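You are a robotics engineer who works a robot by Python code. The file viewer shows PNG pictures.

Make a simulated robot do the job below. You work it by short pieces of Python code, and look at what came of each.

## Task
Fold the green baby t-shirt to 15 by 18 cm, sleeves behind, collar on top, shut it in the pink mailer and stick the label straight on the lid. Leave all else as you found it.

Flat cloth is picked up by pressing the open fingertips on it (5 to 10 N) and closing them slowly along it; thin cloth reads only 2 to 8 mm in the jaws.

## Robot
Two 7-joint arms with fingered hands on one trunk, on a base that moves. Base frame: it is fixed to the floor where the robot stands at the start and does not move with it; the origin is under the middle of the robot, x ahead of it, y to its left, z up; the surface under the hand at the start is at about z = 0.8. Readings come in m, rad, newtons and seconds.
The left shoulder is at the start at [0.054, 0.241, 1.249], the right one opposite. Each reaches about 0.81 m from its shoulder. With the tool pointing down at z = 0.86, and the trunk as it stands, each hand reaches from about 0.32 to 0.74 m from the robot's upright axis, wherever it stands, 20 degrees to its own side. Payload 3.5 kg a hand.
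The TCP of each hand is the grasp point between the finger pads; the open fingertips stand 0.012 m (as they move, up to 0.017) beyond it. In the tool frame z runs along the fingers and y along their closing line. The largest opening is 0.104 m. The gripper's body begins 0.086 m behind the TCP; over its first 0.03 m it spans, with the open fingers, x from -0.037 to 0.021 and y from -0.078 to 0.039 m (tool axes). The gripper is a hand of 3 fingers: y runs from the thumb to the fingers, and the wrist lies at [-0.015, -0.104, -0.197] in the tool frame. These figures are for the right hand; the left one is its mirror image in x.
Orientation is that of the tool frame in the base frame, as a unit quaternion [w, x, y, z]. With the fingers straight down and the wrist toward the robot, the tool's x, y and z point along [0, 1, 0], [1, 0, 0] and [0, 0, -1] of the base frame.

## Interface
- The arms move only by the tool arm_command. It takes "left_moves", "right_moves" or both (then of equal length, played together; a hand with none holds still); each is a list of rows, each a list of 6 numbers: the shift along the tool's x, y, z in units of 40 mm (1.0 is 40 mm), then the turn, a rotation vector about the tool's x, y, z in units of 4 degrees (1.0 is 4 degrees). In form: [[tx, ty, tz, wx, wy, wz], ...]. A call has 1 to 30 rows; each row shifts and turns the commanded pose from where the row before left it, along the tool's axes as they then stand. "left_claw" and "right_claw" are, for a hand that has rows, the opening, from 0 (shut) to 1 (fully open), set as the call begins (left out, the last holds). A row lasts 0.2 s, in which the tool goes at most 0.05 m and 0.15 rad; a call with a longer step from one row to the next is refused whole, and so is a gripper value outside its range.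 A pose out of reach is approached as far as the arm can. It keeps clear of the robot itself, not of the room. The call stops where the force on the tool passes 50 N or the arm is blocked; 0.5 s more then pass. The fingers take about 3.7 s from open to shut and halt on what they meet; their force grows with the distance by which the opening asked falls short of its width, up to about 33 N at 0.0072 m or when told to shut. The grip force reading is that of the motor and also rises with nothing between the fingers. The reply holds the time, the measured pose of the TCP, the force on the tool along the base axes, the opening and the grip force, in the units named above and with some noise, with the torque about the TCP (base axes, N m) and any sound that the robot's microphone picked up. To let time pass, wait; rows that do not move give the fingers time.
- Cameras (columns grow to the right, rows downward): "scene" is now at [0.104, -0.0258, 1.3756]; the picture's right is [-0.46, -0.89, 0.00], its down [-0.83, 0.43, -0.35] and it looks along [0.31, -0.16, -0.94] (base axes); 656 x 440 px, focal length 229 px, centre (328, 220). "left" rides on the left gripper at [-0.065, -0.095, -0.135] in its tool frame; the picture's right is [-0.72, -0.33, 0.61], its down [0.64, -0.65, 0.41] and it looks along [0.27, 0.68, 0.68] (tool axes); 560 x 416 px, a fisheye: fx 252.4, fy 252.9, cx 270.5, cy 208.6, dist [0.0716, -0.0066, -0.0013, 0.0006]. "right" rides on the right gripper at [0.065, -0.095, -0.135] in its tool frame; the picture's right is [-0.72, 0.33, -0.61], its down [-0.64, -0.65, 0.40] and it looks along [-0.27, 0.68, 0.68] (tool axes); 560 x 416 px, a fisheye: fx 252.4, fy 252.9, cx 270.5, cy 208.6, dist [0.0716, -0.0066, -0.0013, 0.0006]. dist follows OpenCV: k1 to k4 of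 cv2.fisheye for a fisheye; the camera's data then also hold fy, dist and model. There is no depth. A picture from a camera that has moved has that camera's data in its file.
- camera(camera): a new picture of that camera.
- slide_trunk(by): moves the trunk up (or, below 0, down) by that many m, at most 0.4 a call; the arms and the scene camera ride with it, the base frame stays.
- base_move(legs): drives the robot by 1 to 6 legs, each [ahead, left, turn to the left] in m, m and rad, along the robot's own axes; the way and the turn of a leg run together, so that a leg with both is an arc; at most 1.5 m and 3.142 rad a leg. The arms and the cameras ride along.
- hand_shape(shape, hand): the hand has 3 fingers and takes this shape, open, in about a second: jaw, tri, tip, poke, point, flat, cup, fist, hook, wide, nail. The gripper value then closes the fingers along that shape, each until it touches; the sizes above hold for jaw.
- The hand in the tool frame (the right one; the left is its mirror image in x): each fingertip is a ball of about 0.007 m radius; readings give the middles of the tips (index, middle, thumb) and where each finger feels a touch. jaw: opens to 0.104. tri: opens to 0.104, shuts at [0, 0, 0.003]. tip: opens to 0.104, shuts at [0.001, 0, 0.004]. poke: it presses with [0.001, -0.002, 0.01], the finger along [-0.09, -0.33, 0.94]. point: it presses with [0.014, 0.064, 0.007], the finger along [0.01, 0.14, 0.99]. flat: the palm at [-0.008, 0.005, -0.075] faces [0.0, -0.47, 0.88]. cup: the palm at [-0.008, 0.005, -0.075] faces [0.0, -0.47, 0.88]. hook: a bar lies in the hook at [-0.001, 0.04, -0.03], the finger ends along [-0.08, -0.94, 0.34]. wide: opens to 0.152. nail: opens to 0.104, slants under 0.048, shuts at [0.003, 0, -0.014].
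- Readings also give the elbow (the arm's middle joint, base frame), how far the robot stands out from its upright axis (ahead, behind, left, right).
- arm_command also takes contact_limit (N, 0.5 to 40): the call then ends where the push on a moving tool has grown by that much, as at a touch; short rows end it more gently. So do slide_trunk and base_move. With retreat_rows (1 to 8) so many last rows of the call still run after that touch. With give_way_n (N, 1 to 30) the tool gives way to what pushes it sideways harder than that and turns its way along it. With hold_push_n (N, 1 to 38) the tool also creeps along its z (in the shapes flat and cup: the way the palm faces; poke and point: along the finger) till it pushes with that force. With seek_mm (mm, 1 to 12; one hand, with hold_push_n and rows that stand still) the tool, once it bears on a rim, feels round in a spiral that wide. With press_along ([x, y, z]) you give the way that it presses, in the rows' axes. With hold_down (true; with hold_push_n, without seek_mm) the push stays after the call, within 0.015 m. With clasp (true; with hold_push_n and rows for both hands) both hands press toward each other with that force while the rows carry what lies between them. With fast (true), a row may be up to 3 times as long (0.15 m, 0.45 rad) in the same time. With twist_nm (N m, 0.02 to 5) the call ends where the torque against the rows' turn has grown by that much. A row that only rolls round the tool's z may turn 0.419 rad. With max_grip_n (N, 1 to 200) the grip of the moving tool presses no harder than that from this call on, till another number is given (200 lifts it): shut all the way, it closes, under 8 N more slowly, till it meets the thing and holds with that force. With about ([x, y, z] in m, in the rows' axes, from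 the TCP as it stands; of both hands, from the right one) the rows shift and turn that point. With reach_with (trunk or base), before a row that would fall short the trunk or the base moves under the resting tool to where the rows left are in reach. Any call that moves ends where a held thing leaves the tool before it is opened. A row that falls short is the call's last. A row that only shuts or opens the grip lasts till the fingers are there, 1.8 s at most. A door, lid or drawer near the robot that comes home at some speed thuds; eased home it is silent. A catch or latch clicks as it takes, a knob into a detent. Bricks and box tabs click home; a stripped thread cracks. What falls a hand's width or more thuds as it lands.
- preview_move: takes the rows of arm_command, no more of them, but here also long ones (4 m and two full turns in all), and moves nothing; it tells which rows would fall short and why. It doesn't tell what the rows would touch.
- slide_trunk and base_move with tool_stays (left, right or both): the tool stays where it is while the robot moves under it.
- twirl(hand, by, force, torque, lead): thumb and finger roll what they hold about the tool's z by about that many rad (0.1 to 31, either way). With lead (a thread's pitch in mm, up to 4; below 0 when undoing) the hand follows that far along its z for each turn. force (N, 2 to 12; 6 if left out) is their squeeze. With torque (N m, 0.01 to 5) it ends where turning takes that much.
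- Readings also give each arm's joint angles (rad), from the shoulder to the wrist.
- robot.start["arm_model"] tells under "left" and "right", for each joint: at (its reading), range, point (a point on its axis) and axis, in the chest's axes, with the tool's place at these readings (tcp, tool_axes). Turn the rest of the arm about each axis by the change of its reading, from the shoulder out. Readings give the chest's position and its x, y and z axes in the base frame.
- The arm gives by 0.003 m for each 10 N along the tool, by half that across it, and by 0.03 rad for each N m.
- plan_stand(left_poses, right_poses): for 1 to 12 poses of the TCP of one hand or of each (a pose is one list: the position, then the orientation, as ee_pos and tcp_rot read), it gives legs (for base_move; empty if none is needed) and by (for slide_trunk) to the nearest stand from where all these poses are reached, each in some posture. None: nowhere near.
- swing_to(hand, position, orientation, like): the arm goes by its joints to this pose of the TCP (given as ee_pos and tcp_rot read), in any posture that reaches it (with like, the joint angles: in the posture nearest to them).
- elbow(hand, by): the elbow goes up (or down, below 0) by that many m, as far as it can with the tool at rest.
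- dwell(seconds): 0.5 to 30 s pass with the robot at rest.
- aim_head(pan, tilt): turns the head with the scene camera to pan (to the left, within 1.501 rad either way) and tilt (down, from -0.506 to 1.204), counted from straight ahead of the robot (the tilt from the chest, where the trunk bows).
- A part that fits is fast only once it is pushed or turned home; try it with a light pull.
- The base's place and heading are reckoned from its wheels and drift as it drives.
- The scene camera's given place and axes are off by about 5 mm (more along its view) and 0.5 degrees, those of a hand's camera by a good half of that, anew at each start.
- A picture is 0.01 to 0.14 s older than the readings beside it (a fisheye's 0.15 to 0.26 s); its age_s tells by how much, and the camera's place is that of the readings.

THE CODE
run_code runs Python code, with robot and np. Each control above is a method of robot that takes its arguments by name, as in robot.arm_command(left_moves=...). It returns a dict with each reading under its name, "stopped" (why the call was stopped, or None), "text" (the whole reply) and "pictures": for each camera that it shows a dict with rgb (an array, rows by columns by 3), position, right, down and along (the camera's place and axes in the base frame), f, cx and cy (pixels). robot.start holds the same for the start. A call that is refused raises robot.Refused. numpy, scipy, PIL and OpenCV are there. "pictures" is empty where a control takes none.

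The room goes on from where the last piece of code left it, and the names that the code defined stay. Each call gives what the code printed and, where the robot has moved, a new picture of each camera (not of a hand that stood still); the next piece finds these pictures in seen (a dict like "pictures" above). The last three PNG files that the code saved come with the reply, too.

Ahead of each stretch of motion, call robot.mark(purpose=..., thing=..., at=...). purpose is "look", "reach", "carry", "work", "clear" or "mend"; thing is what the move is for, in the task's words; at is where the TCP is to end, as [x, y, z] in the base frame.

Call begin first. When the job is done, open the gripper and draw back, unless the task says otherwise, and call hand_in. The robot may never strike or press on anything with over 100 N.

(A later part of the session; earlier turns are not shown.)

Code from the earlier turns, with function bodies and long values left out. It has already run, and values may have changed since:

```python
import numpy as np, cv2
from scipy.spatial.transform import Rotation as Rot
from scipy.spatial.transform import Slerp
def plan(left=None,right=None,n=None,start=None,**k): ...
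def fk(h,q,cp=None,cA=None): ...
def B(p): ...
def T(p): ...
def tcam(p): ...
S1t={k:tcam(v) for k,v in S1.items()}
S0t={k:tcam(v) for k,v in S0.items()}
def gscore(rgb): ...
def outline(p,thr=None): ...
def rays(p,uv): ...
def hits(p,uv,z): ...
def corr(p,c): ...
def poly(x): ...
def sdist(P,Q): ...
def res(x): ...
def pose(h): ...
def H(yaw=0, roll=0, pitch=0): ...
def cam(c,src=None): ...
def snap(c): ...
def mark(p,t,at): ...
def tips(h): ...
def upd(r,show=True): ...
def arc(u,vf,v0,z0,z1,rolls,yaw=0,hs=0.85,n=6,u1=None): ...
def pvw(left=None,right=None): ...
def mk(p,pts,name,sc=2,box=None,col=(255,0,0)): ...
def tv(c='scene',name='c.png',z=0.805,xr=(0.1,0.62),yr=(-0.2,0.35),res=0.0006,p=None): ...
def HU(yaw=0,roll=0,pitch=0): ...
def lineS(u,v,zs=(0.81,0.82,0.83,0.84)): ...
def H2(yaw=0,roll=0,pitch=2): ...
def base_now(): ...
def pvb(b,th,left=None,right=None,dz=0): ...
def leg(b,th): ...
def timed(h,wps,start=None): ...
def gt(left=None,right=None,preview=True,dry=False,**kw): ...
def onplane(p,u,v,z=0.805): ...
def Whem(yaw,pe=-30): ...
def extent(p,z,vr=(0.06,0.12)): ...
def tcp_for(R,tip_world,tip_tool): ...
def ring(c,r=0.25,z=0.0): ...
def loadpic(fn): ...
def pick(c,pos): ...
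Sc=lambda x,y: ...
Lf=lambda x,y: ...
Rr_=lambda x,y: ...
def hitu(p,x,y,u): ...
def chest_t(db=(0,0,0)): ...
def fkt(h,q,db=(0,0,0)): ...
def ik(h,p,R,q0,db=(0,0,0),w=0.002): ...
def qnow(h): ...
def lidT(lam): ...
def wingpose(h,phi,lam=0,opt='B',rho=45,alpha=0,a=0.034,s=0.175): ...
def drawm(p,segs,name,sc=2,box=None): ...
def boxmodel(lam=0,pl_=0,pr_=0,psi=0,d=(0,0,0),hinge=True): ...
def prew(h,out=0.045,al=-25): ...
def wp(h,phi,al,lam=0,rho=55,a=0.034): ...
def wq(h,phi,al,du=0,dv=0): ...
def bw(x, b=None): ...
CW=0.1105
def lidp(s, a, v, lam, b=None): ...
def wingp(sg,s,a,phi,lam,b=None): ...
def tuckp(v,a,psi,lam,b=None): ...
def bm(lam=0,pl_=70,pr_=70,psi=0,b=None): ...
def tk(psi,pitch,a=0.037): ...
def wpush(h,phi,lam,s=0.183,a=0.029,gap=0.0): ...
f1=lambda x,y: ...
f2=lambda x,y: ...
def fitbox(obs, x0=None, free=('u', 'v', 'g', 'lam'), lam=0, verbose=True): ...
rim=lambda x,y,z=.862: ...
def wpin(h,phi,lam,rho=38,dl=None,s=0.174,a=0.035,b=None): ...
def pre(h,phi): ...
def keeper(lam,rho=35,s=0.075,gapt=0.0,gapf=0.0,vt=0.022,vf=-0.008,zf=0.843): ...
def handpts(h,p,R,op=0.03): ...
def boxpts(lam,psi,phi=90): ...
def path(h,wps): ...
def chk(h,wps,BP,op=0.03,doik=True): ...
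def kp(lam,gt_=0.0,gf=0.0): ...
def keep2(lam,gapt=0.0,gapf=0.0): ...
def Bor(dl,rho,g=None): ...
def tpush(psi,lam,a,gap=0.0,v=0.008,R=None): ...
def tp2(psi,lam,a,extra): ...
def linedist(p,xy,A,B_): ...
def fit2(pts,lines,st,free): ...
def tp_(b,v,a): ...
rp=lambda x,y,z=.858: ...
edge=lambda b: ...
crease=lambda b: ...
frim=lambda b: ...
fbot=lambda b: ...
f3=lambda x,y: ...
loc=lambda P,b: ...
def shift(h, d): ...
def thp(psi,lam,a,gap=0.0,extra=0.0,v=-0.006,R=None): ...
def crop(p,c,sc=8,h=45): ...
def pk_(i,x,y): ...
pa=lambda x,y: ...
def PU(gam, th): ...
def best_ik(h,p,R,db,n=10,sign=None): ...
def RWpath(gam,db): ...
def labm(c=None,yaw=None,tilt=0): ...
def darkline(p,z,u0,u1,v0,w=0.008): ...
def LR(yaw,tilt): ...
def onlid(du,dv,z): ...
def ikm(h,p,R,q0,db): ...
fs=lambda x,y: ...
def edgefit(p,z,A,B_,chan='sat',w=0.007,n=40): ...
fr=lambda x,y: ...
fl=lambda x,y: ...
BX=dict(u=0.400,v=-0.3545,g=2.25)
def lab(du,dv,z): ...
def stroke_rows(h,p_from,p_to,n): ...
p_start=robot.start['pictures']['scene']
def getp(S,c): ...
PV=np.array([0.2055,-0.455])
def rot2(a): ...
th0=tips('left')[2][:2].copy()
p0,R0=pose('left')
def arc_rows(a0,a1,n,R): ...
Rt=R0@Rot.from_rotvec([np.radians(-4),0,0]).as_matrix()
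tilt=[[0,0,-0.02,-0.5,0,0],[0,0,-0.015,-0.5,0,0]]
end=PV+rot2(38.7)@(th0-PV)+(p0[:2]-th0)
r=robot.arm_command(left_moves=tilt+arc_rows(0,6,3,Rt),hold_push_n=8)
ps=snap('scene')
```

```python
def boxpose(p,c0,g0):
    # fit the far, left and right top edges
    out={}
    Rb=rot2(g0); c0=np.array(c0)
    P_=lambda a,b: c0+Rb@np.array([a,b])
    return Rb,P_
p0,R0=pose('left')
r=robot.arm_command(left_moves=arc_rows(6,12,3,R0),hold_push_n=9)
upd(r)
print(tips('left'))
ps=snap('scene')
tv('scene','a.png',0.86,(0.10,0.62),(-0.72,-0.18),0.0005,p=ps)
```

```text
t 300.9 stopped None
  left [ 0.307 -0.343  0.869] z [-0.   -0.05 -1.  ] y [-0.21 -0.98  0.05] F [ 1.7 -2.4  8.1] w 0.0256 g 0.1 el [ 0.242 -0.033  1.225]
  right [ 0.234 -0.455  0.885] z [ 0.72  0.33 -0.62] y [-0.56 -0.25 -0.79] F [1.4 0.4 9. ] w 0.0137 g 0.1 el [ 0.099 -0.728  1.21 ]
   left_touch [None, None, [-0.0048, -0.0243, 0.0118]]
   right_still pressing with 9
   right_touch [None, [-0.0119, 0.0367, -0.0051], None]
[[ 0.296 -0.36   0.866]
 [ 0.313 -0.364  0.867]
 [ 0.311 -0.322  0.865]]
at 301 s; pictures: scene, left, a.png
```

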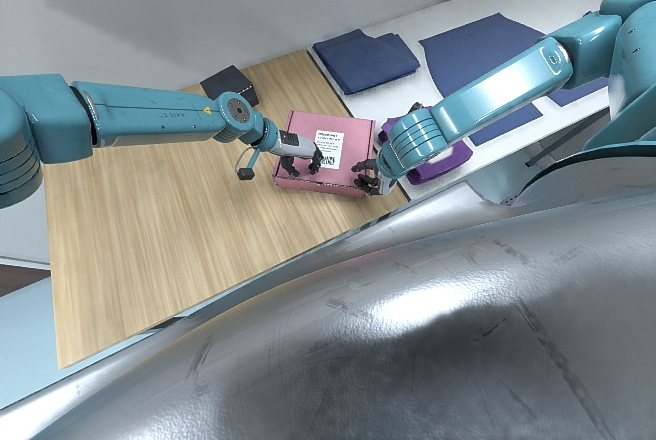

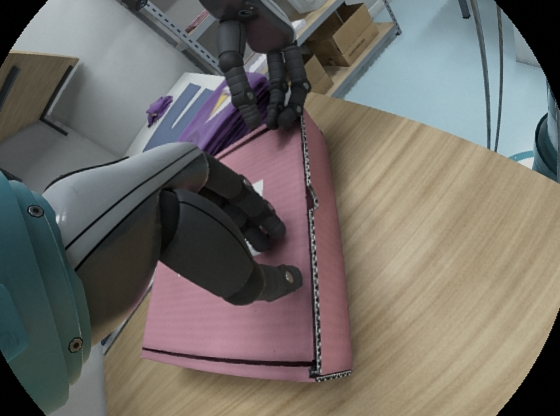

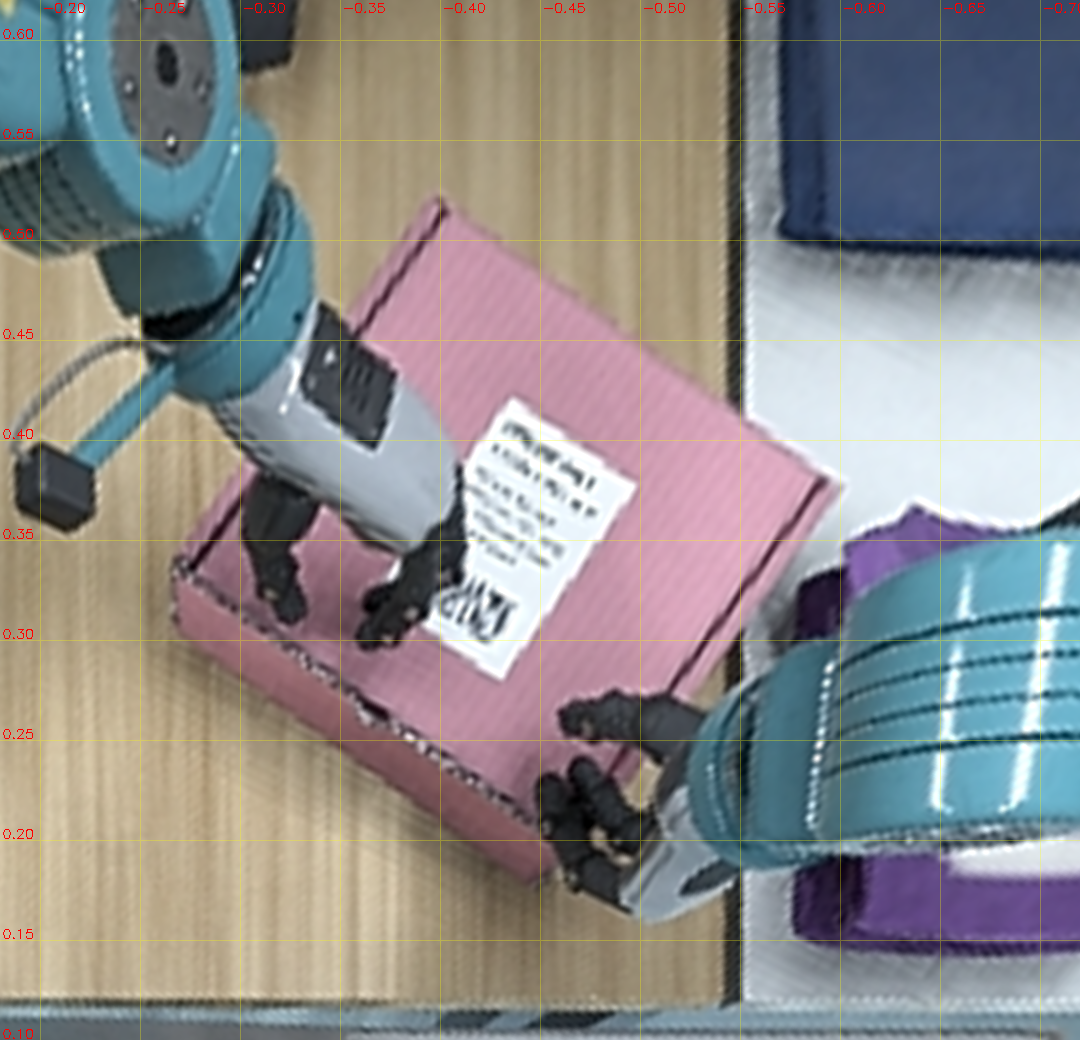

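```python
Cb=np.array([0.3605,-0.4345]); Gb=-35.5
def onbox(a,b,z,c=None,g=None):
    c=Cb if c is None else c; g=Gb if g is None else g
    q_=c+rot2(g)@np.array([a,b]); return np.array([q_[0],q_[1],z])
for nm_,A_,B2 in [('far',onbox(0.111,0.10,0.86),onbox(0.111,-0.04,0.86)),('left',onbox(0.02,0.124,0.86),onbox(0.10,0.124,0.86))]:
    try: print(nm_,edgefit(ps,0.86,A_[:2],B2[:2],chan='pink'))
    except Exception as e_: print(nm_,'err',e_)
for j_ in robot.start['arm_model']['right']['joints'] if 'joints' in robot.start['arm_model']['right'] else []:
    print(j_['range'])
print(qnow('left'),qnow('right'))
hinge=onbox(0.11,0,0); BX_old=dict(BX); BX.update(u=hinge[0],v=hinge[1],g=Gb)
BPn=boxpts(90,90)
stack=np.array([[a,b,c_] for a in np.linspace(0.145,0.36,15) for b,c_ in [(-0.605,0.81),(-0.605,0.835),(-0.605,0.865),(-0.63,0.865),(-0.66,0.865),(-0.69,0.865)]])
pL0,RL0=pose('left'); pR0,RR0=pose('right')
RLc=H(Gb+3.5,0,0); RRc=H(Gb-6,0,0)
def sl_(Ra,Rb,t): return Slerp([0,1],Rot.from_matrix([Ra,Rb]))(t).as_matrix()
Lw=[(2,pL0+[0,0,0.025],RL0),(9,onbox(-0.025,0.11,0.915),sl_(RL0,RLc,0.55)),(17,onbox(0,0.150,0.895),RLc)]
Rw=[(2,pR0+[0,-0.003,0.025],RR0),(9,np.array([0.255,-0.505,0.935]),sl_(RR0,RRc,0.48)),(17,onbox(0,-0.148,0.895),RRc)]
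print(chk('left',Lw,BPn,op=0.08))
print(chk('right',Rw,np.vstack([BPn,stack]),op=0.03))
try: gt(left=Lw,right=Rw,dry=True)
except SystemExit as e_: print('exit',e_)
```

```text
far (-125.83, array([ 0.468, -0.474]), 0.00042)
left (-34.26, array([ 0.482, -0.367]), 0.00164)
[ 1.641 -0.072 -2.267  1.227 -0.435  0.452  1.852] [ 1.504  1.093 -2.145  2.421 -2.449  1.065  1.166]
1 [ 0.307 -0.343  0.881] box 0.012 (2) low 0.868 err 0.000 [ 1.67 -0.07 -2.27  1.26 -0.43  0.45  1.87] el [ 0.24 -0.03  1.24]
2 [ 0.307 -0.343  0.894] box 0.025 (2) low 0.882 err 0.000 [ 1.71 -0.06 -2.26  1.29 -0.42  0.45  1.89] el [ 0.24 -0.03  1.25]
3 [ 0.311 -0.343  0.899] box 0.030 (2) low 0.887 err 0.000 [ 1.76 -0.06 -2.3   1.34 -0.39  0.36  1.97] el [ 0.24 -0.03  1.26]
4 [ 0.323 -0.342  0.904] box 0.034 (2) low 0.892 err 0.000 [ 1.79 -0.07 -2.34  1.35 -0.36  0.3   2.04] el [ 0.24 -0.03  1.27]
5 [ 0.339 -0.34   0.908] box 0.038 (2) low 0.896 err 0.000 [ 1.82 -0.09 -2.37  1.33 -0.33  0.27  2.11] el [ 0.24 -0.03  1.28]
6 [ 0.358 -0.338  0.911] box 0.042 (2) low 0.899 err 0.000 [ 1.83 -0.1  -2.4   1.3  -0.29  0.24  2.17] el [ 0.24 -0.04  1.28]
7 [ 0.377 -0.335  0.913] box 0.044 (2) low 0.902 err 0.000 [ 1.85 -0.13 -2.44  1.26 -0.25  0.22  2.24] el [ 0.24 -0.05  1.28]
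8 [ 0.393 -0.333  0.915] box 0.045 (2) low 0.903 err 0.000 [ 1.86 -0.16 -2.49  1.23 -0.21  0.19  2.31] el [ 0.24 -0.05  1.29]
9 [ 0.404 -0.33   0.915] box 0.046 (2) low 0.904 err 0.000 [ 1.87 -0.18 -2.52  1.22 -0.34  0.16  2.54] el [ 0.23 -0.06  1.29]
10 [ 0.412 -0.328  0.914] box 0.047 (2) low 0.903 err 0.000 [ 1.87 -0.18 -2.52  1.21 -0.59  0.15  2.84] el [ 0.23 -0.06  1.29]
11 [ 0.42  -0.325  0.912] box 0.044 (1) low 0.901 err 0.003 [ 1.85 -0.18 -2.52  1.17 -0.66  0.16  2.95] el [ 0.24 -0.06  1.28]
12 [ 0.427 -0.322  0.909] box 0.041 (1) low 0.898 err 0.008 [ 1.83 -0.18 -2.52  1.13 -0.63  0.19  2.95] el [ 0.24 -0.06  1.28]
13 [ 0.434 -0.319  0.905] box 0.037 (0) low 0.894 err 0.013 [ 1.8  -0.17 -2.52  1.08 -0.6   0.21  2.95] el [ 0.24 -0.06  1.27]
14 [ 0.439 -0.317  0.901] box 0.033 (0) low 0.891 err 0.019 [ 1.78 -0.17 -2.52  1.03 -0.57  0.23  2.95] el [ 0.24 -0.06  1.26]
15 [ 0.444 -0.314  0.898] box 0.031 (0) low 0.887 err 0.024 [ 1.75 -0.17 -2.52  0.99 -0.54  0.24  2.95] el [ 0.24 -0.06  1.25]
16 [ 0.447 -0.313  0.896] box 0.032 (0) low 0.885 err 0.031 [ 1.74 -0.17 -2.52  0.97 -0.51  0.25  2.95] el [ 0.24 -0.06  1.25]
17 [ 0.448 -0.312  0.895] box 0.033 (0) low 0.884 err 0.038 [ 1.72 -0.16 -2.52  0.95 -0.47  0.25  2.95] el [ 0.24 -0.05  1.25]
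None
1 [ 0.234 -0.456  0.896] box 0.012 (1) low 0.870 err 0.000 [ 1.54  1.11 -2.14  2.45 -2.41  1.08  1.15] el [ 0.09 -0.73  1.22]
2 [ 0.234 -0.458  0.91 ] box 0.026 (1) low 0.884 err 0.003 [ 1.58  1.14 -2.13  2.46 -2.34  1.09  1.1 ] el [ 0.09 -0.73  1.22]
3 [ 0.234 -0.461  0.916] box 0.032 (1) low 0.889 err 0.002 [ 1.64  1.13 -2.15  2.46 -2.27  1.13  0.95] el [ 0.09 -0.73  1.23]
4 [ 0.237 -0.467  0.922] box 0.038 (1) low 0.895 err 0.001 [ 1.69  1.13 -2.17  2.46 -2.23  1.17  0.8 ] el [ 0.09 -0.73  1.24]
5 [ 0.24  -0.474  0.926] box 0.043 (1) low 0.900 err 0.000 [ 1.74  1.12 -2.19  2.45 -2.19  1.21  0.65] el [ 0.09 -0.73  1.25]
6 [ 0.244 -0.482  0.93 ] box 0.046 (1) low 0.904 err 0.000 [ 1.79  1.12 -2.2   2.44 -2.15  1.24  0.49] el [ 0.1  -0.73  1.25]
7 [ 0.248 -0.49   0.933] box 0.050 (1) low 0.908 err 0.000 [ 1.83  1.11 -2.23  2.42 -2.13  1.27  0.34] el [ 0.1  -0.73  1.26]
8 [ 0.252 -0.498  0.934] box 0.053 (1) low 0.910 err 0.000 [ 1.86  1.1  -2.25  2.41 -2.13  1.3   0.19] el [ 0.1  -0.73  1.26]
9 [ 0.255 -0.505  0.935] box 0.056 (1) low 0.912 err 0.000 [ 1.89  1.09 -2.27  2.39 -2.14  1.33  0.06] el [ 0.1  -0.73  1.27]
10 [ 0.258 -0.512  0.933] box 0.056 (1) low 0.912 err 0.000 [ 1.91  1.07 -2.3   2.38 -2.17  1.34 -0.06] el [ 0.1  -0.72  1.27]
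11 [ 0.261 -0.52   0.929] box 0.055 (1) low 0.908 err 0.000 [ 1.92  1.06 -2.34  2.36 -2.21  1.35 -0.17] el [ 0.11 -0.72  1.27]
12 [ 0.264 -0.528  0.922] box 0.051 (0) low 0.904 err 0.000 [ 1.92  1.04 -2.38  2.34 -2.26  1.35 -0.28] el [ 0.11 -0.72  1.27]
13 [ 0.268 -0.536  0.915] box 0.046 (0) low 0.898 err 0.000 [ 1.92  1.02 -2.42  2.32 -2.32  1.34 -0.38] el [ 0.12 -0.72  1.27]
14 [ 0.27  -0.544  0.908] box 0.041 (0) low 0.892 err 0.000 [ 1.92  1.   -2.46  2.31 -2.38  1.33 -0.48] el [ 0.12 -0.71  1.27]
15 [ 0.273 -0.55   0.901] box 0.037 (1) low 0.887 err 0.000 [ 1.92  0.97 -2.5   2.29 -2.45  1.33 -0.56] el [ 0.13 -0.71  1.28]
16 [ 0.274 -0.554  0.897] box 0.031 (1) low 0.884 err 0.000 [ 1.91  0.96 -2.52  2.29 -2.51  1.34 -0.65] el [ 0.13 -0.71  1.27]
17 [ 0.275 -0.555  0.895] box 0.031 (1) low 0.884 err 0.000 [ 1.89  0.96 -2.52  2.29 -2.57  1.36 -0.75] el [ 0.13 -0.71  1.27]
None
left hand would fall short: row 15, 16, 17 (row 15: joint 5, 7 at its end (1 is at the shoulder); short by 0.003 m and 0.052 rad; another posture of the arm reaches the last pose; with reach_with the robot looks for a place from which the rows are in reach)
left fingertips at the last pose, as now bent (base frame): [[0.4, -0.397, 0.885], [0.412, -0.384, 0.885], [0.374, -0.366, 0.886]]
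right fingertips at the last pose, as now bent (base frame): [[0.192, -0.601, 0.888], [0.18, -0.613, 0.887], [0.169, -0.583, 0.889]]
exit short
at 301 s; pictures: scene
```

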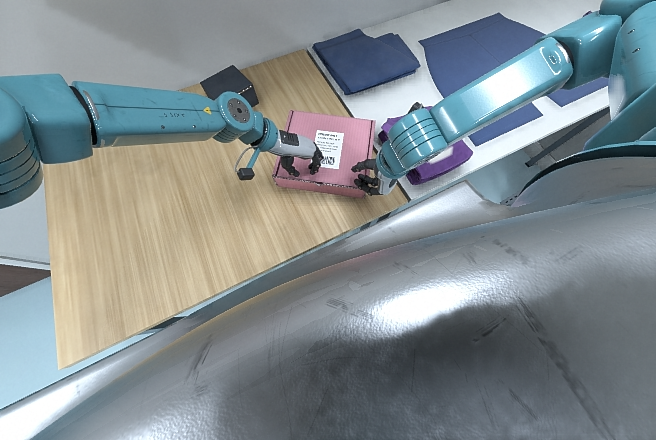

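```python
for h_ in ('left','right'):
    am=robot.start['arm_model'][h_]
    print(h_, {k_:(v_ if k_!='joints' else None) for k_,v_ in am.items()} if isinstance(am,dict) else type(am))
    if isinstance(am,dict) and 'joints' in am: print([j_['range'] for j_ in am['joints']])
```

```text
left {'at': [1.54846, 0.22637, -1.25891, 1.66382, 0.83811, -1.7078, 1.26501], 'range': [[-1.15192, 2.96706], [-0.40143, 2.56563], [-2.56563, 2.56563], [0.03491, 2.51327], [-2.86234, 2.86234], [-2.00713, 2.00713], [-3.00197, 3.00197]], 'point': [[0.02, 0.1735, 0.0], [0.02, 0.2405, 0.0], [0.1082, 0.2608, -0.002], [0.3202, 0.2816, 0.0021], [0.3601, 0.2014, 0.0292], [0.3846, 0.0226, 0.0865], [0.4216, 0.0226, 0.0459]], 'axis': [[0.0, -1.0, 0.0], [0.0224, 0.0, 0.9997], [-0.9742, -0.2244, 0.0219], [0.0475, -0.299, -0.9531], [-0.1291, 0.9443, -0.3027], [-0.7046, -0.3021, -0.6421], [-0.6736, 0.0002, 0.7391]], 'slides': [False, False, False, False, False, False, False], 'tcp': [0.5069, 0.0074, -0.1001], 'tool_axes': [[-0.0007, 1.0, -0.0009], [0.9956, 0.0007, 0.0932], [0.0932, -0.0009, -0.9956]]}
right {'at': [0.42778, 0.85224, -0.07906, 2.19475, 0.7676, -1.64689, 0.50929], 'range': [[-1.15192, 2.96706], [-0.40143, 2.56563], [-2.56563, 2.56563], [0.03491, 2.51327], [-2.86234, 2.86234], [-2.00713, 2.00713], [-3.00197, 3.00197]], 'point': [[0.02, -0.1735, 0.0], [0.02, -0.2405, 0.0], [0.0447, -0.3086, -0.0542], [0.1291, -0.4661, -0.1703], [0.2043, -0.4398, -0.1211], [0.3172, -0.3485, 0.0004], [0.3541, -0.3485, -0.0405]], 'axis': [[0.0, -1.0, 0.0], [-0.9099, 0.0, -0.4148], [0.273, -0.7528, -0.599], [-0.2394, -0.6562, 0.7156], [0.5966, 0.4821, 0.6416], [0.3596, -0.8753, 0.3233], [0.67, 0.0011, -0.7424]], 'slides': [False, False, False, False, False, False, False], 'tcp': [0.4387, -0.333, -0.1868], 'tool_axes':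 [[0.0026, 1.0, 0.0039], [0.9961, -0.003, 0.0883], [0.0883, 0.0036, -0.9961]]}
at 301 s; pictures: none, as the robot has not moved
```

```python
Gb=-35.5
CT=np.array([0.310,-0.344]); GT=0.0
DU=-0.03; HWD=0.1245; ZC=0.842
def boxat(t):
    g=Gb+(GT-Gb)*t
    # rotation about the fixed pole
    Rr2=rot2(GT-Gb); pole=np.linalg.solve(np.eye(2)-Rr2,CT-Rr2@Cb)
    return pole+rot2(g-Gb)@(Cb-pole), g
print('pole',np.linalg.solve(np.eye(2)-rot2(GT-Gb),CT-rot2(GT-Gb)@Cb))
def leftpose(t,gap,z,y0=-100,y1=-80,op=0.07):
    c,g=boxat(t); R=H(y0+(y1-y0)*t,0,0)
    tip=onbox(DU,HWD+0.009+gap,z,c,g)
    off=R@np.array([-0.006,op/2+0.007,0]); off[2]=0
    return tip-off,R
def rightpose(t,gap,z,dy=-3.5):
    c,g=boxat(t)
    return onbox(DU,-HWD-0.012-gap,z,c,g),H(g+dy,0,0)
pa_,Ra_=leftpose(0,0.010,0.895); pb_,Rb_=rightpose(0,0.010,0.895)
Lw=[(2,pL0+[0,0,0.025],RL0),(9,(pL0+pa_)/2*[1,1,0]+[0,0,0.91],sl_(RL0,Ra_,0.5)),(17,pa_,Ra_)]
Rw=[(2,pR0+[0.001,-0.004,0.022],RR0),(9,np.array([0.25,-0.50,0.93]),sl_(RR0,Rb_,0.48)),(17,pb_,Rb_)]
Lw2=Lw+[(19,*leftpose(0,0.004,ZC))]+[(19+2*i,*leftpose(i/4,0,ZC)) for i in range(1,5)]
Rw2=Rw+[(19,*rightpose(0,0.004,ZC))]+[(19+2*i,*rightpose(i/4,0,ZC)) for i in range(1,5)]
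chk('left',Lw2,BPn,op=0.07)
chk('right',Rw2,stack,op=0.08)
try: gt(left=Lw2,right=Rw2,dry=True)
except SystemExit as e_: print('exit',e_)
```

```text
pole [ 0.194 -0.468]
1 [ 0.307 -0.343  0.881] box 0.012 (2) low 0.869 err 0.000 [ 1.67 -0.06 -2.27  1.26 -0.43  0.45  1.87] el [ 0.24 -0.03  1.24]
2 [ 0.307 -0.343  0.894] box 0.025 (2) low 0.882 err 0.000 [ 1.71 -0.06 -2.26  1.29 -0.42  0.45  1.89] el [ 0.24 -0.03  1.25]
3 [ 0.309 -0.342  0.898] box 0.029 (2) low 0.886 err 0.000 [ 1.72 -0.06 -2.26  1.29 -0.42  0.46  1.89] el [ 0.24 -0.03  1.25]
4 [ 0.316 -0.337  0.902] box 0.032 (2) low 0.890 err 0.000 [ 1.73 -0.05 -2.26  1.28 -0.42  0.48  1.89] el [ 0.24 -0.03  1.25]
5 [ 0.325 -0.331  0.905] box 0.035 (2) low 0.893 err 0.000 [ 1.73 -0.03 -2.25  1.25 -0.42  0.51  1.87] el [ 0.24 -0.02  1.25]
6 [ 0.337 -0.324  0.907] box 0.038 (2) low 0.896 err 0.000 [ 1.72 -0.02 -2.24  1.21 -0.42  0.55  1.86] el [ 0.24 -0.02  1.25]
7 [ 0.349 -0.316  0.909] box 0.039 (2) low 0.897 err 0.000 [ 1.71 -0.01 -2.24  1.17 -0.41  0.6   1.83] el [ 0.24 -0.02  1.25]
8 [ 0.36  -0.308  0.91 ] box 0.043 (1) low 0.898 err 0.000 [ 1.7  -0.01 -2.23  1.12 -0.41  0.64  1.81] el [ 0.24 -0.01  1.24]
9 [ 0.37  -0.302  0.91 ] box 0.043 (0) low 0.899 err 0.000 [ 1.69 -0.   -2.22  1.08 -0.41  0.68  1.79] el [ 0.24 -0.01  1.24]
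10 [ 0.379 -0.296  0.91 ] box 0.043 (1) low 0.899 err 0.000 [ 1.68 -0.   -2.22  1.03 -0.41  0.71  1.78] el [ 0.24 -0.01  1.24]
11 [ 0.389 -0.289  0.909] box 0.042 (0) low 0.898 err 0.000 [ 1.66 -0.   -2.21  0.97 -0.4   0.75  1.75] el [ 0.24 -0.01  1.23]
12 [ 0.399 -0.282  0.908] box 0.041 (1) low 0.898 err 0.000 [ 1.64 -0.01 -2.21  0.91 -0.4   0.8   1.73] el [ 0.24 -0.01  1.23]
13 [ 0.41  -0.275  0.907] box 0.038 (1) low 0.896 err 0.000 [ 1.62 -0.02 -2.2   0.83 -0.4   0.85  1.7 ] el [ 0.24 -0.02  1.22]
14 [ 0.419 -0.269  0.905] box 0.036 (0) low 0.894 err 0.000 [ 1.6  -0.03 -2.19  0.75 -0.39  0.89  1.68] el [ 0.24 -0.02  1.21]
15 [ 0.426 -0.264  0.902] box 0.035 (0) low 0.891 err 0.000 [ 1.57 -0.05 -2.19  0.68 -0.39  0.94  1.65] el [ 0.24 -0.03  1.21]
16 [ 0.431 -0.261  0.899] box 0.034 (0) low 0.888 err 0.000 [ 1.55 -0.07 -2.19  0.61 -0.39  0.97  1.64] el [ 0.24 -0.03  1.2 ]
17 [ 0.433 -0.26   0.895] box 0.031 (0) low 0.884 err 0.000 [ 1.54 -0.08 -2.19  0.58 -0.39  0.98  1.63] el [ 0.24 -0.04  1.2 ]
18 [ 0.432 -0.262  0.867] box 0.010 (0) low 0.856 err 0.000 [ 1.43 -0.16 -2.18  0.38 -0.39  1.04  1.56] el [ 0.23 -0.06  1.17]
19 [ 0.429 -0.265  0.842] box 0.006 (0) low 0.831 err 0.003 [ 1.33 -0.22 -2.18  0.2  -0.39  1.08  1.5 ] el [ 0.21 -0.08  1.14]
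20 [ 0.416 -0.254  0.842] box 0.006 (4) low 0.831 err 0.000 [ 1.46 -0.05 -2.21  0.64 -0.39  0.85  1.61] el [ 0.23 -0.03  1.17]
21 [ 0.396 -0.235  0.842] box 0.007 (4) low 0.831 err 0.000 [ 1.54  0.09 -2.26  0.96 -0.4   0.66  1.68] el [0.24 0.01 1.2 ]
22 [ 0.379 -0.221  0.842] box 0.008 (4) low 0.831 err 0.000 [ 1.6   0.16 -2.3   1.15 -0.41  0.53  1.73] el [0.24 0.04 1.21]
23 [ 0.36  -0.207  0.842] box 0.009 (4) low 0.831 err 0.000 [ 1.64  0.22 -2.34  1.31 -0.41  0.41  1.78] el [0.24 0.06 1.22]
24 [ 0.341 -0.195  0.842] box 0.009 (4) low 0.831 err 0.000 [ 1.69  0.27 -2.4   1.46 -0.41  0.29  1.81] el [0.24 0.07 1.24]
25 [ 0.321 -0.185  0.842] box 0.018 (4) low 0.831 err 0.000 [ 1.73  0.3  -2.45  1.59 -0.4   0.18  1.84] el [0.24 0.08 1.25]
26 [ 0.295 -0.174  0.842] box 0.040 (4) low 0.831 err 0.000 [ 1.78  0.33 -2.51  1.73 -0.39  0.04  1.87] el [0.23 0.09 1.26]
27 [ 0.279 -0.168  0.842] box 0.054 (4) low 0.831 err 0.001 [ 1.78  0.37 -2.52  1.83  0.29 -0.06  1.19] el [0.23 0.1  1.26]
1 [ 0.234 -0.456  0.895] box 0.099 (3) low 0.849 err 0.000 [ 1.53  1.11 -2.14  2.44 -2.42  1.07  1.15] el [ 0.09 -0.73  1.22]
2 [ 0.235 -0.459  0.907] box 0.098 (3) low 0.861 err 0.001 [ 1.57  1.14 -2.13  2.46 -2.36  1.09  1.11] el [ 0.09 -0.73  1.22]
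3 [ 0.236 -0.463  0.913] box 0.089 (3) low 0.867 err 0.000 [ 1.63  1.13 -2.15  2.46 -2.3   1.13  0.96] el [ 0.09 -0.73  1.23]
4 [ 0.238 -0.468  0.918] box 0.082 (3) low 0.873 err 0.000 [ 1.68  1.13 -2.17  2.46 -2.25  1.16  0.8 ] el [ 0.09 -0.73  1.24]
5 [ 0.241 -0.474  0.922] box 0.075 (4) low 0.878 err 0.000 [ 1.73  1.12 -2.19  2.44 -2.21  1.2   0.64] el [ 0.1  -0.73  1.24]
6 [ 0.244 -0.481  0.925] box 0.065 (4) low 0.884 err 0.000 [ 1.77  1.11 -2.21  2.43 -2.18  1.23  0.49] el [ 0.1  -0.73  1.25]
7 [ 0.247 -0.488  0.928] box 0.058 (4) low 0.888 err 0.000 [ 1.81  1.1  -2.23  2.42 -2.16  1.27  0.34] el [ 0.1  -0.73  1.26]
8 [ 0.249 -0.494  0.929] box 0.055 (4) low 0.893 err 0.000 [ 1.84  1.09 -2.26  2.41 -2.16  1.3   0.21] el [ 0.1  -0.73  1.26]
9 [ 0.25 -0.5   0.93] box 0.056 (4) low 0.896 err 0.000 [ 1.87  1.08 -2.28  2.41 -2.18  1.32  0.08] el [ 0.11 -0.73  1.27]
10 [ 0.25  -0.505  0.929] box 0.058 (4) low 0.898 err 0.000 [ 1.89  1.06 -2.32  2.41 -2.21  1.35 -0.03] el [ 0.11 -0.72  1.27]
11 [ 0.25  -0.511  0.928] box 0.058 (1) low 0.900 err 0.000 [ 1.91  1.05 -2.35  2.41 -2.24  1.36 -0.14] el [ 0.11 -0.72  1.27]
12 [ 0.25  -0.518  0.925] box 0.053 (1) low 0.900 err 0.000 [ 1.92  1.03 -2.39  2.4  -2.29  1.38 -0.24] el [ 0.11 -0.72  1.27]
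13 [ 0.25  -0.523  0.921] box 0.048 (1) low 0.899 err 0.000 [ 1.93  1.01 -2.43  2.4  -2.34  1.38 -0.34] el [ 0.12 -0.72  1.28]
14 [ 0.251 -0.528  0.916] box 0.044 (1) low 0.897 err 0.000 [ 1.94  0.99 -2.47  2.4  -2.41  1.39 -0.43] el [ 0.12 -0.71  1.28]
15 [ 0.251 -0.533  0.91 ] box 0.039 (1) low 0.894 err 0.000 [ 1.94  0.96 -2.51  2.4  -2.47  1.39 -0.51] el [ 0.13 -0.71  1.28]
16 [ 0.251 -0.535  0.903] box 0.036 (1) low 0.890 err 0.000 [ 1.89  0.95 -2.52  2.39 -2.55  1.41 -0.61] el [ 0.13 -0.71  1.27]
17 [ 0.251 -0.536  0.895] box 0.033 (1) low 0.884 err 0.000 [ 1.85  0.93 -2.52  2.38 -2.62  1.43 -0.7 ] el [ 0.14 -0.7   1.26]
18 [ 0.252 -0.535  0.866] box 0.025 (1) low 0.855 err 0.000 [ 1.75  0.89 -2.51  2.31 -2.68  1.4  -0.65] el [ 0.15 -0.69  1.25]
19 [ 0.254 -0.531  0.842] box 0.016 (4) low 0.831 err 0.000 [ 1.67  0.84 -2.5   2.24 -2.72  1.39 -0.61] el [ 0.16 -0.68  1.23]
20 [ 0.26  -0.525  0.842] box 0.025 (4) low 0.831 err 0.000 [ 1.68  0.83 -2.52  2.23 -2.75  1.35 -0.66] el [ 0.16 -0.68  1.23]
21 [ 0.265 -0.518  0.842] box 0.037 (4) low 0.831 err 0.000 [ 1.69  0.83 -2.52  2.23 -2.78  1.31 -0.71] el [ 0.16 -0.68  1.23]
22 [ 0.269 -0.512  0.842] box 0.047 (4) low 0.831 err 0.000 [ 1.69  0.83 -2.52  2.22 -2.81  1.27 -0.77] el [ 0.16 -0.68  1.23]
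23 [ 0.272 -0.506  0.842] box 0.058 (4) low 0.831 err 0.003 [ 1.7   0.83 -2.52  2.21 -2.81  1.23 -0.84] el [ 0.16 -0.68  1.24]
24 [ 0.275 -0.5    0.842] box 0.069 (4) low 0.831 err 0.006 [ 1.72  0.82 -2.52  2.2  -2.81  1.18 -0.9 ] el [ 0.16 -0.68  1.24]
25 [ 0.277 -0.494  0.842] box 0.080 (4) low 0.831 err 0.008 [ 1.69  0.85 -2.47  2.19 -2.81  1.14 -1.01] el [ 0.16 -0.69  1.23]
26 [ 0.279 -0.485  0.842] box 0.094 (4) low 0.831 err 0.010 [ 1.51  0.97 -2.21  2.18 -2.81  1.13 -1.27] el [ 0.13 -0.71  1.2 ]
27 [ 0.28  -0.48   0.842] box 0.104 (1) low 0.831 err 0.010 [ 1.11  1.08 -1.73  2.18 -2.81  1.12 -1.6 ] el [ 0.08 -0.72  1.16]
left hand would fall short: row 19 (row 19: the arm is stretched; short by 0.017 m and 0.0 rad; another posture of the arm reaches the last pose; with reach_with the robot looks for a place from which the rows are in reach)
right hand would fall short: row 26 (row 26: joint 3, 5 at its end (1 is at the shoulder); short by 0.007 m and 0.087 rad; another posture of the arm reaches the last pose; with reach_with the robot looks for a place from which the rows are in reach)
left fingertips at the last pose, as now bent (base frame): [[0.24, -0.229, 0.834], [0.257, -0.229, 0.833], [0.246, -0.189, 0.834]]
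right fingertips at the last pose, as now bent (base frame): [[0.212, -0.519, 0.834], [0.209, -0.536, 0.834], [0.182, -0.518, 0.835]]
exit short
at 301 s; pictures: scene
```

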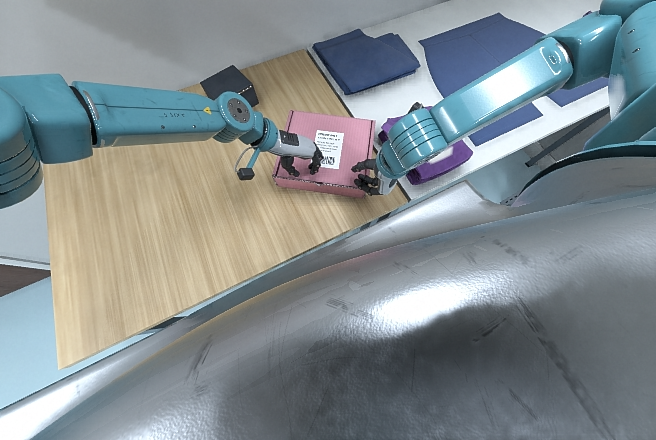

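```python
DU=-0.04
def Ry_(a): return Rot.from_rotvec([0,np.radians(a),0]).as_matrix()
def Rx_(a): return Rot.from_rotvec([np.radians(a),0,0]).as_matrix()
def leftpose(t,gap,z,y0=-95,y1=-85,op=0.07,lean=12):
    c,g=boxat(t); R=H(y0+(y1-y0)*t,0,0)@Ry_(lean)
    tip=onbox(DU,HWD+0.009+gap,z,c,g)
    off=R@np.array([-0.006,op/2+0.007,0]); off[2]=0
    return tip-off,R
def rightpose(t,gap,z,dy=-3.5,lean=15,pit=0):
    c,g=boxat(t)
    return onbox(DU,-HWD-0.012-gap,z,c,g),H(g+dy,0,0)@Ry_(lean)@Rx_(pit)
print(leftpose(0,0,ZC)[1][:,2], rightpose(1,0,ZC)[1][:,2])
def mkways(kl,kr):
    pa_,Ra_=leftpose(0,0.010,0.895,**kl); pb_,Rb_=rightpose(0,0.010,0.895,**kr)
    Lw=[(2,pL0+[0,0,0.025],RL0),(9,(pL0+pa_)/2*[1,1,0]+[0,0,0.91],sl_(RL0,Ra_,0.5)),(17,pa_,Ra_)]
    Rw=[(2,pR0+[0.002,-0.004,0.020],RR0),(9,np.array([0.25,-0.50,0.925]),sl_(RR0,Rb_,0.48)),(17,pb_,Rb_)]
    Lw2=Lw+[(19,*leftpose(0,0.004,ZC,**kl))]+[(19+2*i,*leftpose(i/4,0,ZC,**kl)) for i in range(1,5)]
    Rw2=Rw+[(19,*rightpose(0,0.004,ZC,**kr))]+[(19+2*i,*rightpose(i/4,0,ZC,**kr)) for i in range(1,5)]
    return Lw,Rw,Lw2,Rw2
for ll_,lr_ in [(12,15),(16,-15),(8,25)]:
    Lw,Rw,Lw2,Rw2=mkways(dict(lean=ll_),dict(lean=lr_))
    print('---',ll_,lr_)
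    q_=qnow('right')
    try: gt(left=Lw2,right=Rw2,dry=True)
    except SystemExit as e_: print('exit',e_)
```

```text
[ 0.207 -0.018 -0.978] [ 0.016  0.258 -0.966]
--- 12 15
right hand would fall short: row 16, 17, 18, 19, 21 (row 16: joint 3, 4, 5 at its end (1 is at the shoulder); short by 0.005 m and 0.07 rad; another posture of the arm reaches the last pose; with reach_with the robot looks for a place from which the rows are in reach)
left fingertips at the last pose, as now bent (base frame): [[0.234, -0.227, 0.833], [0.25, -0.229, 0.836], [0.242, -0.188, 0.835]]
right fingertips at the last pose, as now bent (base frame): [[0.202, -0.517, 0.836], [0.199, -0.533, 0.831], [0.173, -0.516, 0.836]]
exit short
--- 16 -15
Traceback (most recent call last):
  File "code153", line 24, in <module>
    try: gt(left=Lw2,right=Rw2,dry=True)
         ~~^^^^^^^^^^^^^^^^^^^^^^^^^^^^^
  File "code27", line 13, in gt
    assert a<=0.05 and b<=0.15,(k,a,b,np.linalg.norm(A[:,:3],axis=1).argmax(),np.linalg.norm(A[:,3:],axis=1).argmax())
           ^^^^^^^^^^^^^^^^^^^
AssertionError: ('right_moves', 0.028497583010743992, 0.1563006532410696, 17, 6)
at 301 s; pictures: scene
```

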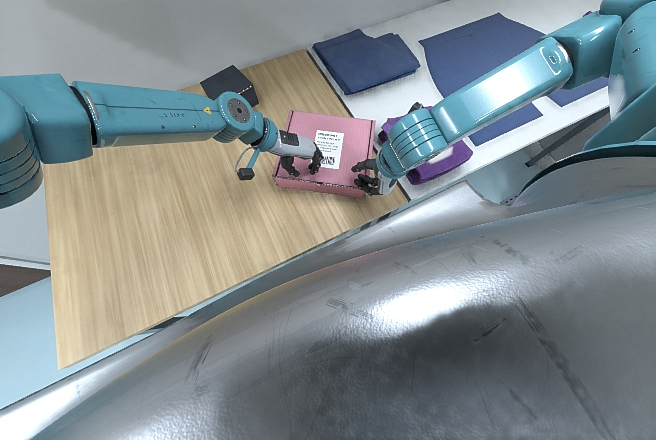

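```python
def mkways(kl,kr,N=19):
    pa_,Ra_=leftpose(0,0.010,0.895,**kl); pb_,Rb_=rightpose(0,0.012,0.895,**kr)
    Lw=[(2,pL0+[0,0,0.025],RL0),(10,(pL0+pa_)/2*[1,1,0]+[0,0,0.91],sl_(RL0,Ra_,0.5)),(N,pa_,Ra_)]
    Rw=[(2,pR0+[0.002,-0.004,0.020],RR0),(10,np.array([0.25,-0.50,0.925]),sl_(RR0,Rb_,0.48)),(N,pb_,Rb_)]
    Lw2=Lw+[(N+2,*leftpose(0,0.004,ZC,**kl))]+[(N+2+2*i,*leftpose(i/4,0,ZC,**kl)) for i in range(1,5)]
    Rw2=Rw+[(N+2,*rightpose(0,0.004,ZC,**kr))]+[(N+2+2*i,*rightpose(i/4,0,ZC,**kr)) for i in range(1,5)]
    return Lw,Rw,Lw2,Rw2
for ll_,lr_,pt_ in [(12,-6,0),(12,-12,0),(12,-6,6),(12,-6,-6)]:
    Lw,Rw,Lw2,Rw2=mkways(dict(lean=ll_),dict(lean=lr_,pit=pt_))
    print('---',ll_,lr_,pt_)
    try: gt(left=Lw2,right=Rw2,dry=True)
    except (SystemExit,AssertionError) as e_: print('exit',e_)
Lw,Rw,Lw2,Rw2=mkways(dict(lean=12),dict(lean=-10,pit=0))
chk('right',Rw2,stack,op=0.08)
```

```text
--- 12 -6 0
right hand would fall short: row 29 (row 29: joint 3, 5 at its end (1 is at the shoulder); short by 0.004 m and 0.087 rad; another posture of the arm reaches the last pose; with reach_with the robot looks for a place from which the rows are in reach)
left fingertips at the last pose, as now bent (base frame): [[0.233, -0.227, 0.833], [0.25, -0.229, 0.836], [0.242, -0.188, 0.835]]
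right fingertips at the last pose, as now bent (base frame): [[0.202, -0.518, 0.834], [0.199, -0.535, 0.835], [0.172, -0.517, 0.835]]
exit short
--- 12 -12 0
ok 29
--- 12 -6 6
ok 29
--- 12 -6 -6
right hand would fall short: row 26 (row 26: joint 3, 5 at its end (1 is at the shoulder); short by 0.004 m and 0.07 rad; another posture of the arm reaches the last pose; with reach_with the robot looks for a place from which the rows are in reach)
left fingertips at the last pose, as now bent (base frame): [[0.233, -0.227, 0.833], [0.25, -0.229, 0.836], [0.242, -0.188, 0.835]]
right fingertips at the last pose, as now bent (base frame): [[0.202, -0.518, 0.835], [0.199, -0.535, 0.836], [0.172, -0.518, 0.834]]
exit short
1 [ 0.234 -0.456  0.894] box 0.099 (3) low 0.848 err 0.000 [ 1.53  1.11 -2.14  2.44 -2.42  1.07  1.15] el [ 0.09 -0.73  1.21]
2 [ 0.236 -0.459  0.905] box 0.098 (3) low 0.859 err 0.000 [ 1.57  1.14 -2.13  2.46 -2.37  1.08  1.12] el [ 0.09 -0.73  1.22]
3 [ 0.237 -0.462  0.91 ] box 0.089 (3) low 0.864 err 0.000 [ 1.62  1.13 -2.15  2.45 -2.29  1.11  0.96] el [ 0.09 -0.73  1.23]
4 [ 0.239 -0.467  0.914] box 0.082 (3) low 0.869 err 0.000 [ 1.67  1.12 -2.16  2.43 -2.22  1.14  0.81] el [ 0.1  -0.73  1.24]
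5 [ 0.242 -0.472  0.917] box 0.076 (3) low 0.874 err 0.000 [ 1.72  1.11 -2.18  2.42 -2.16  1.18  0.66] el [ 0.1  -0.73  1.24]
6 [ 0.244 -0.478  0.92 ] box 0.068 (4) low 0.878 err 0.000 [ 1.76  1.1  -2.19  2.4  -2.11  1.21  0.51] el [ 0.1  -0.73  1.25]
7 [ 0.246 -0.484  0.922] box 0.060 (4) low 0.883 err 0.000 [ 1.8   1.08 -2.21  2.38 -2.08  1.25  0.37] el [ 0.11 -0.73  1.26]
8 [ 0.248 -0.49   0.924] box 0.056 (4) low 0.887 err 0.000 [ 1.83  1.06 -2.23  2.36 -2.06  1.28  0.25] el [ 0.11 -0.72  1.26]
9 [ 0.25  -0.495  0.925] box 0.054 (4) low 0.890 err 0.000 [ 1.85  1.04 -2.25  2.35 -2.05  1.31  0.13] el [ 0.11 -0.72  1.27]
10 [ 0.25  -0.5    0.925] box 0.055 (4) low 0.893 err 0.000 [ 1.87  1.02 -2.27  2.34 -2.06  1.34  0.02] el [ 0.12 -0.71  1.27]
11 [ 0.25  -0.504  0.925] box 0.057 (4) low 0.896 err 0.000 [ 1.89  0.99 -2.29  2.34 -2.07  1.37 -0.08] el [ 0.13 -0.71  1.27]
12 [ 0.249 -0.509  0.924] box 0.058 (1) low 0.898 err 0.000 [ 1.9   0.97 -2.32  2.34 -2.09  1.39 -0.18] el [ 0.13 -0.71  1.28]
13 [ 0.248 -0.514  0.922] box 0.054 (1) low 0.899 err 0.000 [ 1.91  0.94 -2.35  2.34 -2.12  1.41 -0.26] el [ 0.14 -0.7   1.28]
14 [ 0.247 -0.519  0.919] box 0.050 (1) low 0.899 err 0.000 [ 1.92  0.91 -2.38  2.34 -2.16  1.43 -0.35] el [ 0.14 -0.7   1.28]
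15 [ 0.245 -0.523  0.916] box 0.047 (1) low 0.898 err 0.000 [ 1.93  0.88 -2.41  2.34 -2.2   1.44 -0.42] el [ 0.15 -0.69  1.28]
16 [ 0.244 -0.527  0.912] box 0.044 (1) low 0.897 err 0.000 [ 1.93  0.85 -2.45  2.34 -2.24  1.45 -0.49] el [ 0.15 -0.68  1.28]
17 [ 0.243 -0.53   0.907] box 0.041 (1) low 0.893 err 0.000 [ 1.92  0.81 -2.49  2.35 -2.29  1.46 -0.56] el [ 0.16 -0.68  1.29]
18 [ 0.242 -0.531  0.902] box 0.039 (1) low 0.889 err 0.000 [ 1.91  0.77 -2.52  2.34 -2.35  1.47 -0.62] el [ 0.17 -0.67  1.28]
19 [ 0.242 -0.532  0.895] box 0.037 (1) low 0.883 err 0.000 [ 1.87  0.75 -2.52  2.34 -2.41  1.5  -0.7 ] el [ 0.17 -0.66  1.27]
20 [ 0.243 -0.53   0.867] box 0.030 (1) low 0.855 err 0.000 [ 1.77  0.71 -2.51  2.27 -2.46  1.48 -0.67] el [ 0.18 -0.65  1.25]
21 [ 0.246 -0.526  0.842] box 0.025 (4) low 0.830 err 0.000 [ 1.7   0.67 -2.51  2.19 -2.49  1.46 -0.64] el [ 0.19 -0.64  1.24]
22 [ 0.251 -0.52   0.842] box 0.035 (4) low 0.830 err 0.000 [ 1.7   0.66 -2.52  2.19 -2.53  1.44 -0.69] el [ 0.19 -0.64  1.24]
23 [ 0.256 -0.513  0.842] box 0.046 (4) low 0.830 err 0.000 [ 1.7   0.66 -2.52  2.2  -2.58  1.42 -0.74] el [ 0.19 -0.64  1.24]
24 [ 0.26  -0.508  0.842] box 0.056 (4) low 0.830 err 0.000 [ 1.7   0.67 -2.51  2.2  -2.63  1.41 -0.8 ] el [ 0.19 -0.64  1.24]
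25 [ 0.263 -0.503  0.842] box 0.066 (4) low 0.830 err 0.000 [ 1.69  0.68 -2.52  2.21 -2.68  1.38 -0.85] el [ 0.19 -0.65  1.24]
26 [ 0.265 -0.498  0.842] box 0.076 (1) low 0.830 err 0.000 [ 1.69  0.69 -2.52  2.21 -2.72  1.36 -0.91] el [ 0.19 -0.65  1.23]
27 [ 0.267 -0.492  0.842] box 0.085 (1) low 0.830 err 0.000 [ 1.69  0.7  -2.52  2.22 -2.77  1.33 -0.97] el [ 0.18 -0.65  1.23]
28 [ 0.269 -0.485  0.842] box 0.095 (1) low 0.830 err 0.000 [ 1.69  0.7  -2.52  2.22 -2.81  1.3  -1.02] el [ 0.18 -0.65  1.23]
29 [ 0.27  -0.48   0.842] box 0.103 (1) low 0.830 err 0.004 [ 1.7   0.7  -2.52  2.22 -2.81  1.26 -1.08] el [ 0.18 -0.65  1.24]
at 301 s; pictures: scene
```

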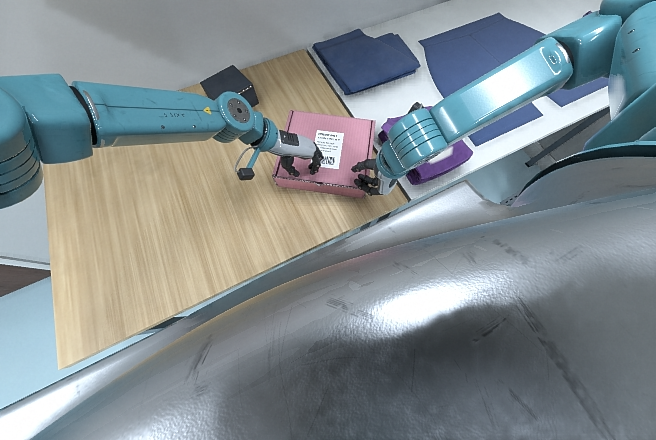

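```python
KL=dict(lean=12); KR=dict(lean=-11,pit=5)
ZC=0.840
Lw,Rw,Lw2,Rw2=mkways(KL,KR)
gt(left=Lw2,right=Rw2,dry=True)
mark('mend','pink mailer',Rw[-1][1])
r=gt(left=Lw,right=Rw,left_claw=0.07/0.104,right_claw=0.07/0.104)
print(tips('left'));print(tips('right'))
ps=snap('scene')
tv('scene','a.png',0.86,(0.10,0.62),(-0.72,-0.18),0.0005,p=ps)
```

```text
ok 29
t 305.2 stopped None
  left [ 0.419 -0.252  0.89 ] z [ 0.2  -0.02 -0.98] y [-0.09 -1.    0.  ] F [-0.4 -0.2  0.7] w 0.0702 g 0.0 el [0.244 0.031 1.233]
  right [ 0.24  -0.534  0.891] z [-0.19 -0.09 -0.98] y [ 0.76 -0.64 -0.08] F [-0.1  1.   0.2] w 0.0694 g 0.0 el [ 0.141 -0.699  1.233]
[[ 0.41  -0.293  0.885]
 [ 0.428 -0.294  0.889]
 [ 0.423 -0.209  0.886]]
[[ 0.276 -0.558  0.882]
 [ 0.265 -0.57   0.887]
 [ 0.207 -0.507  0.892]]
at 305 s; pictures: scene, right, left, a.png
```

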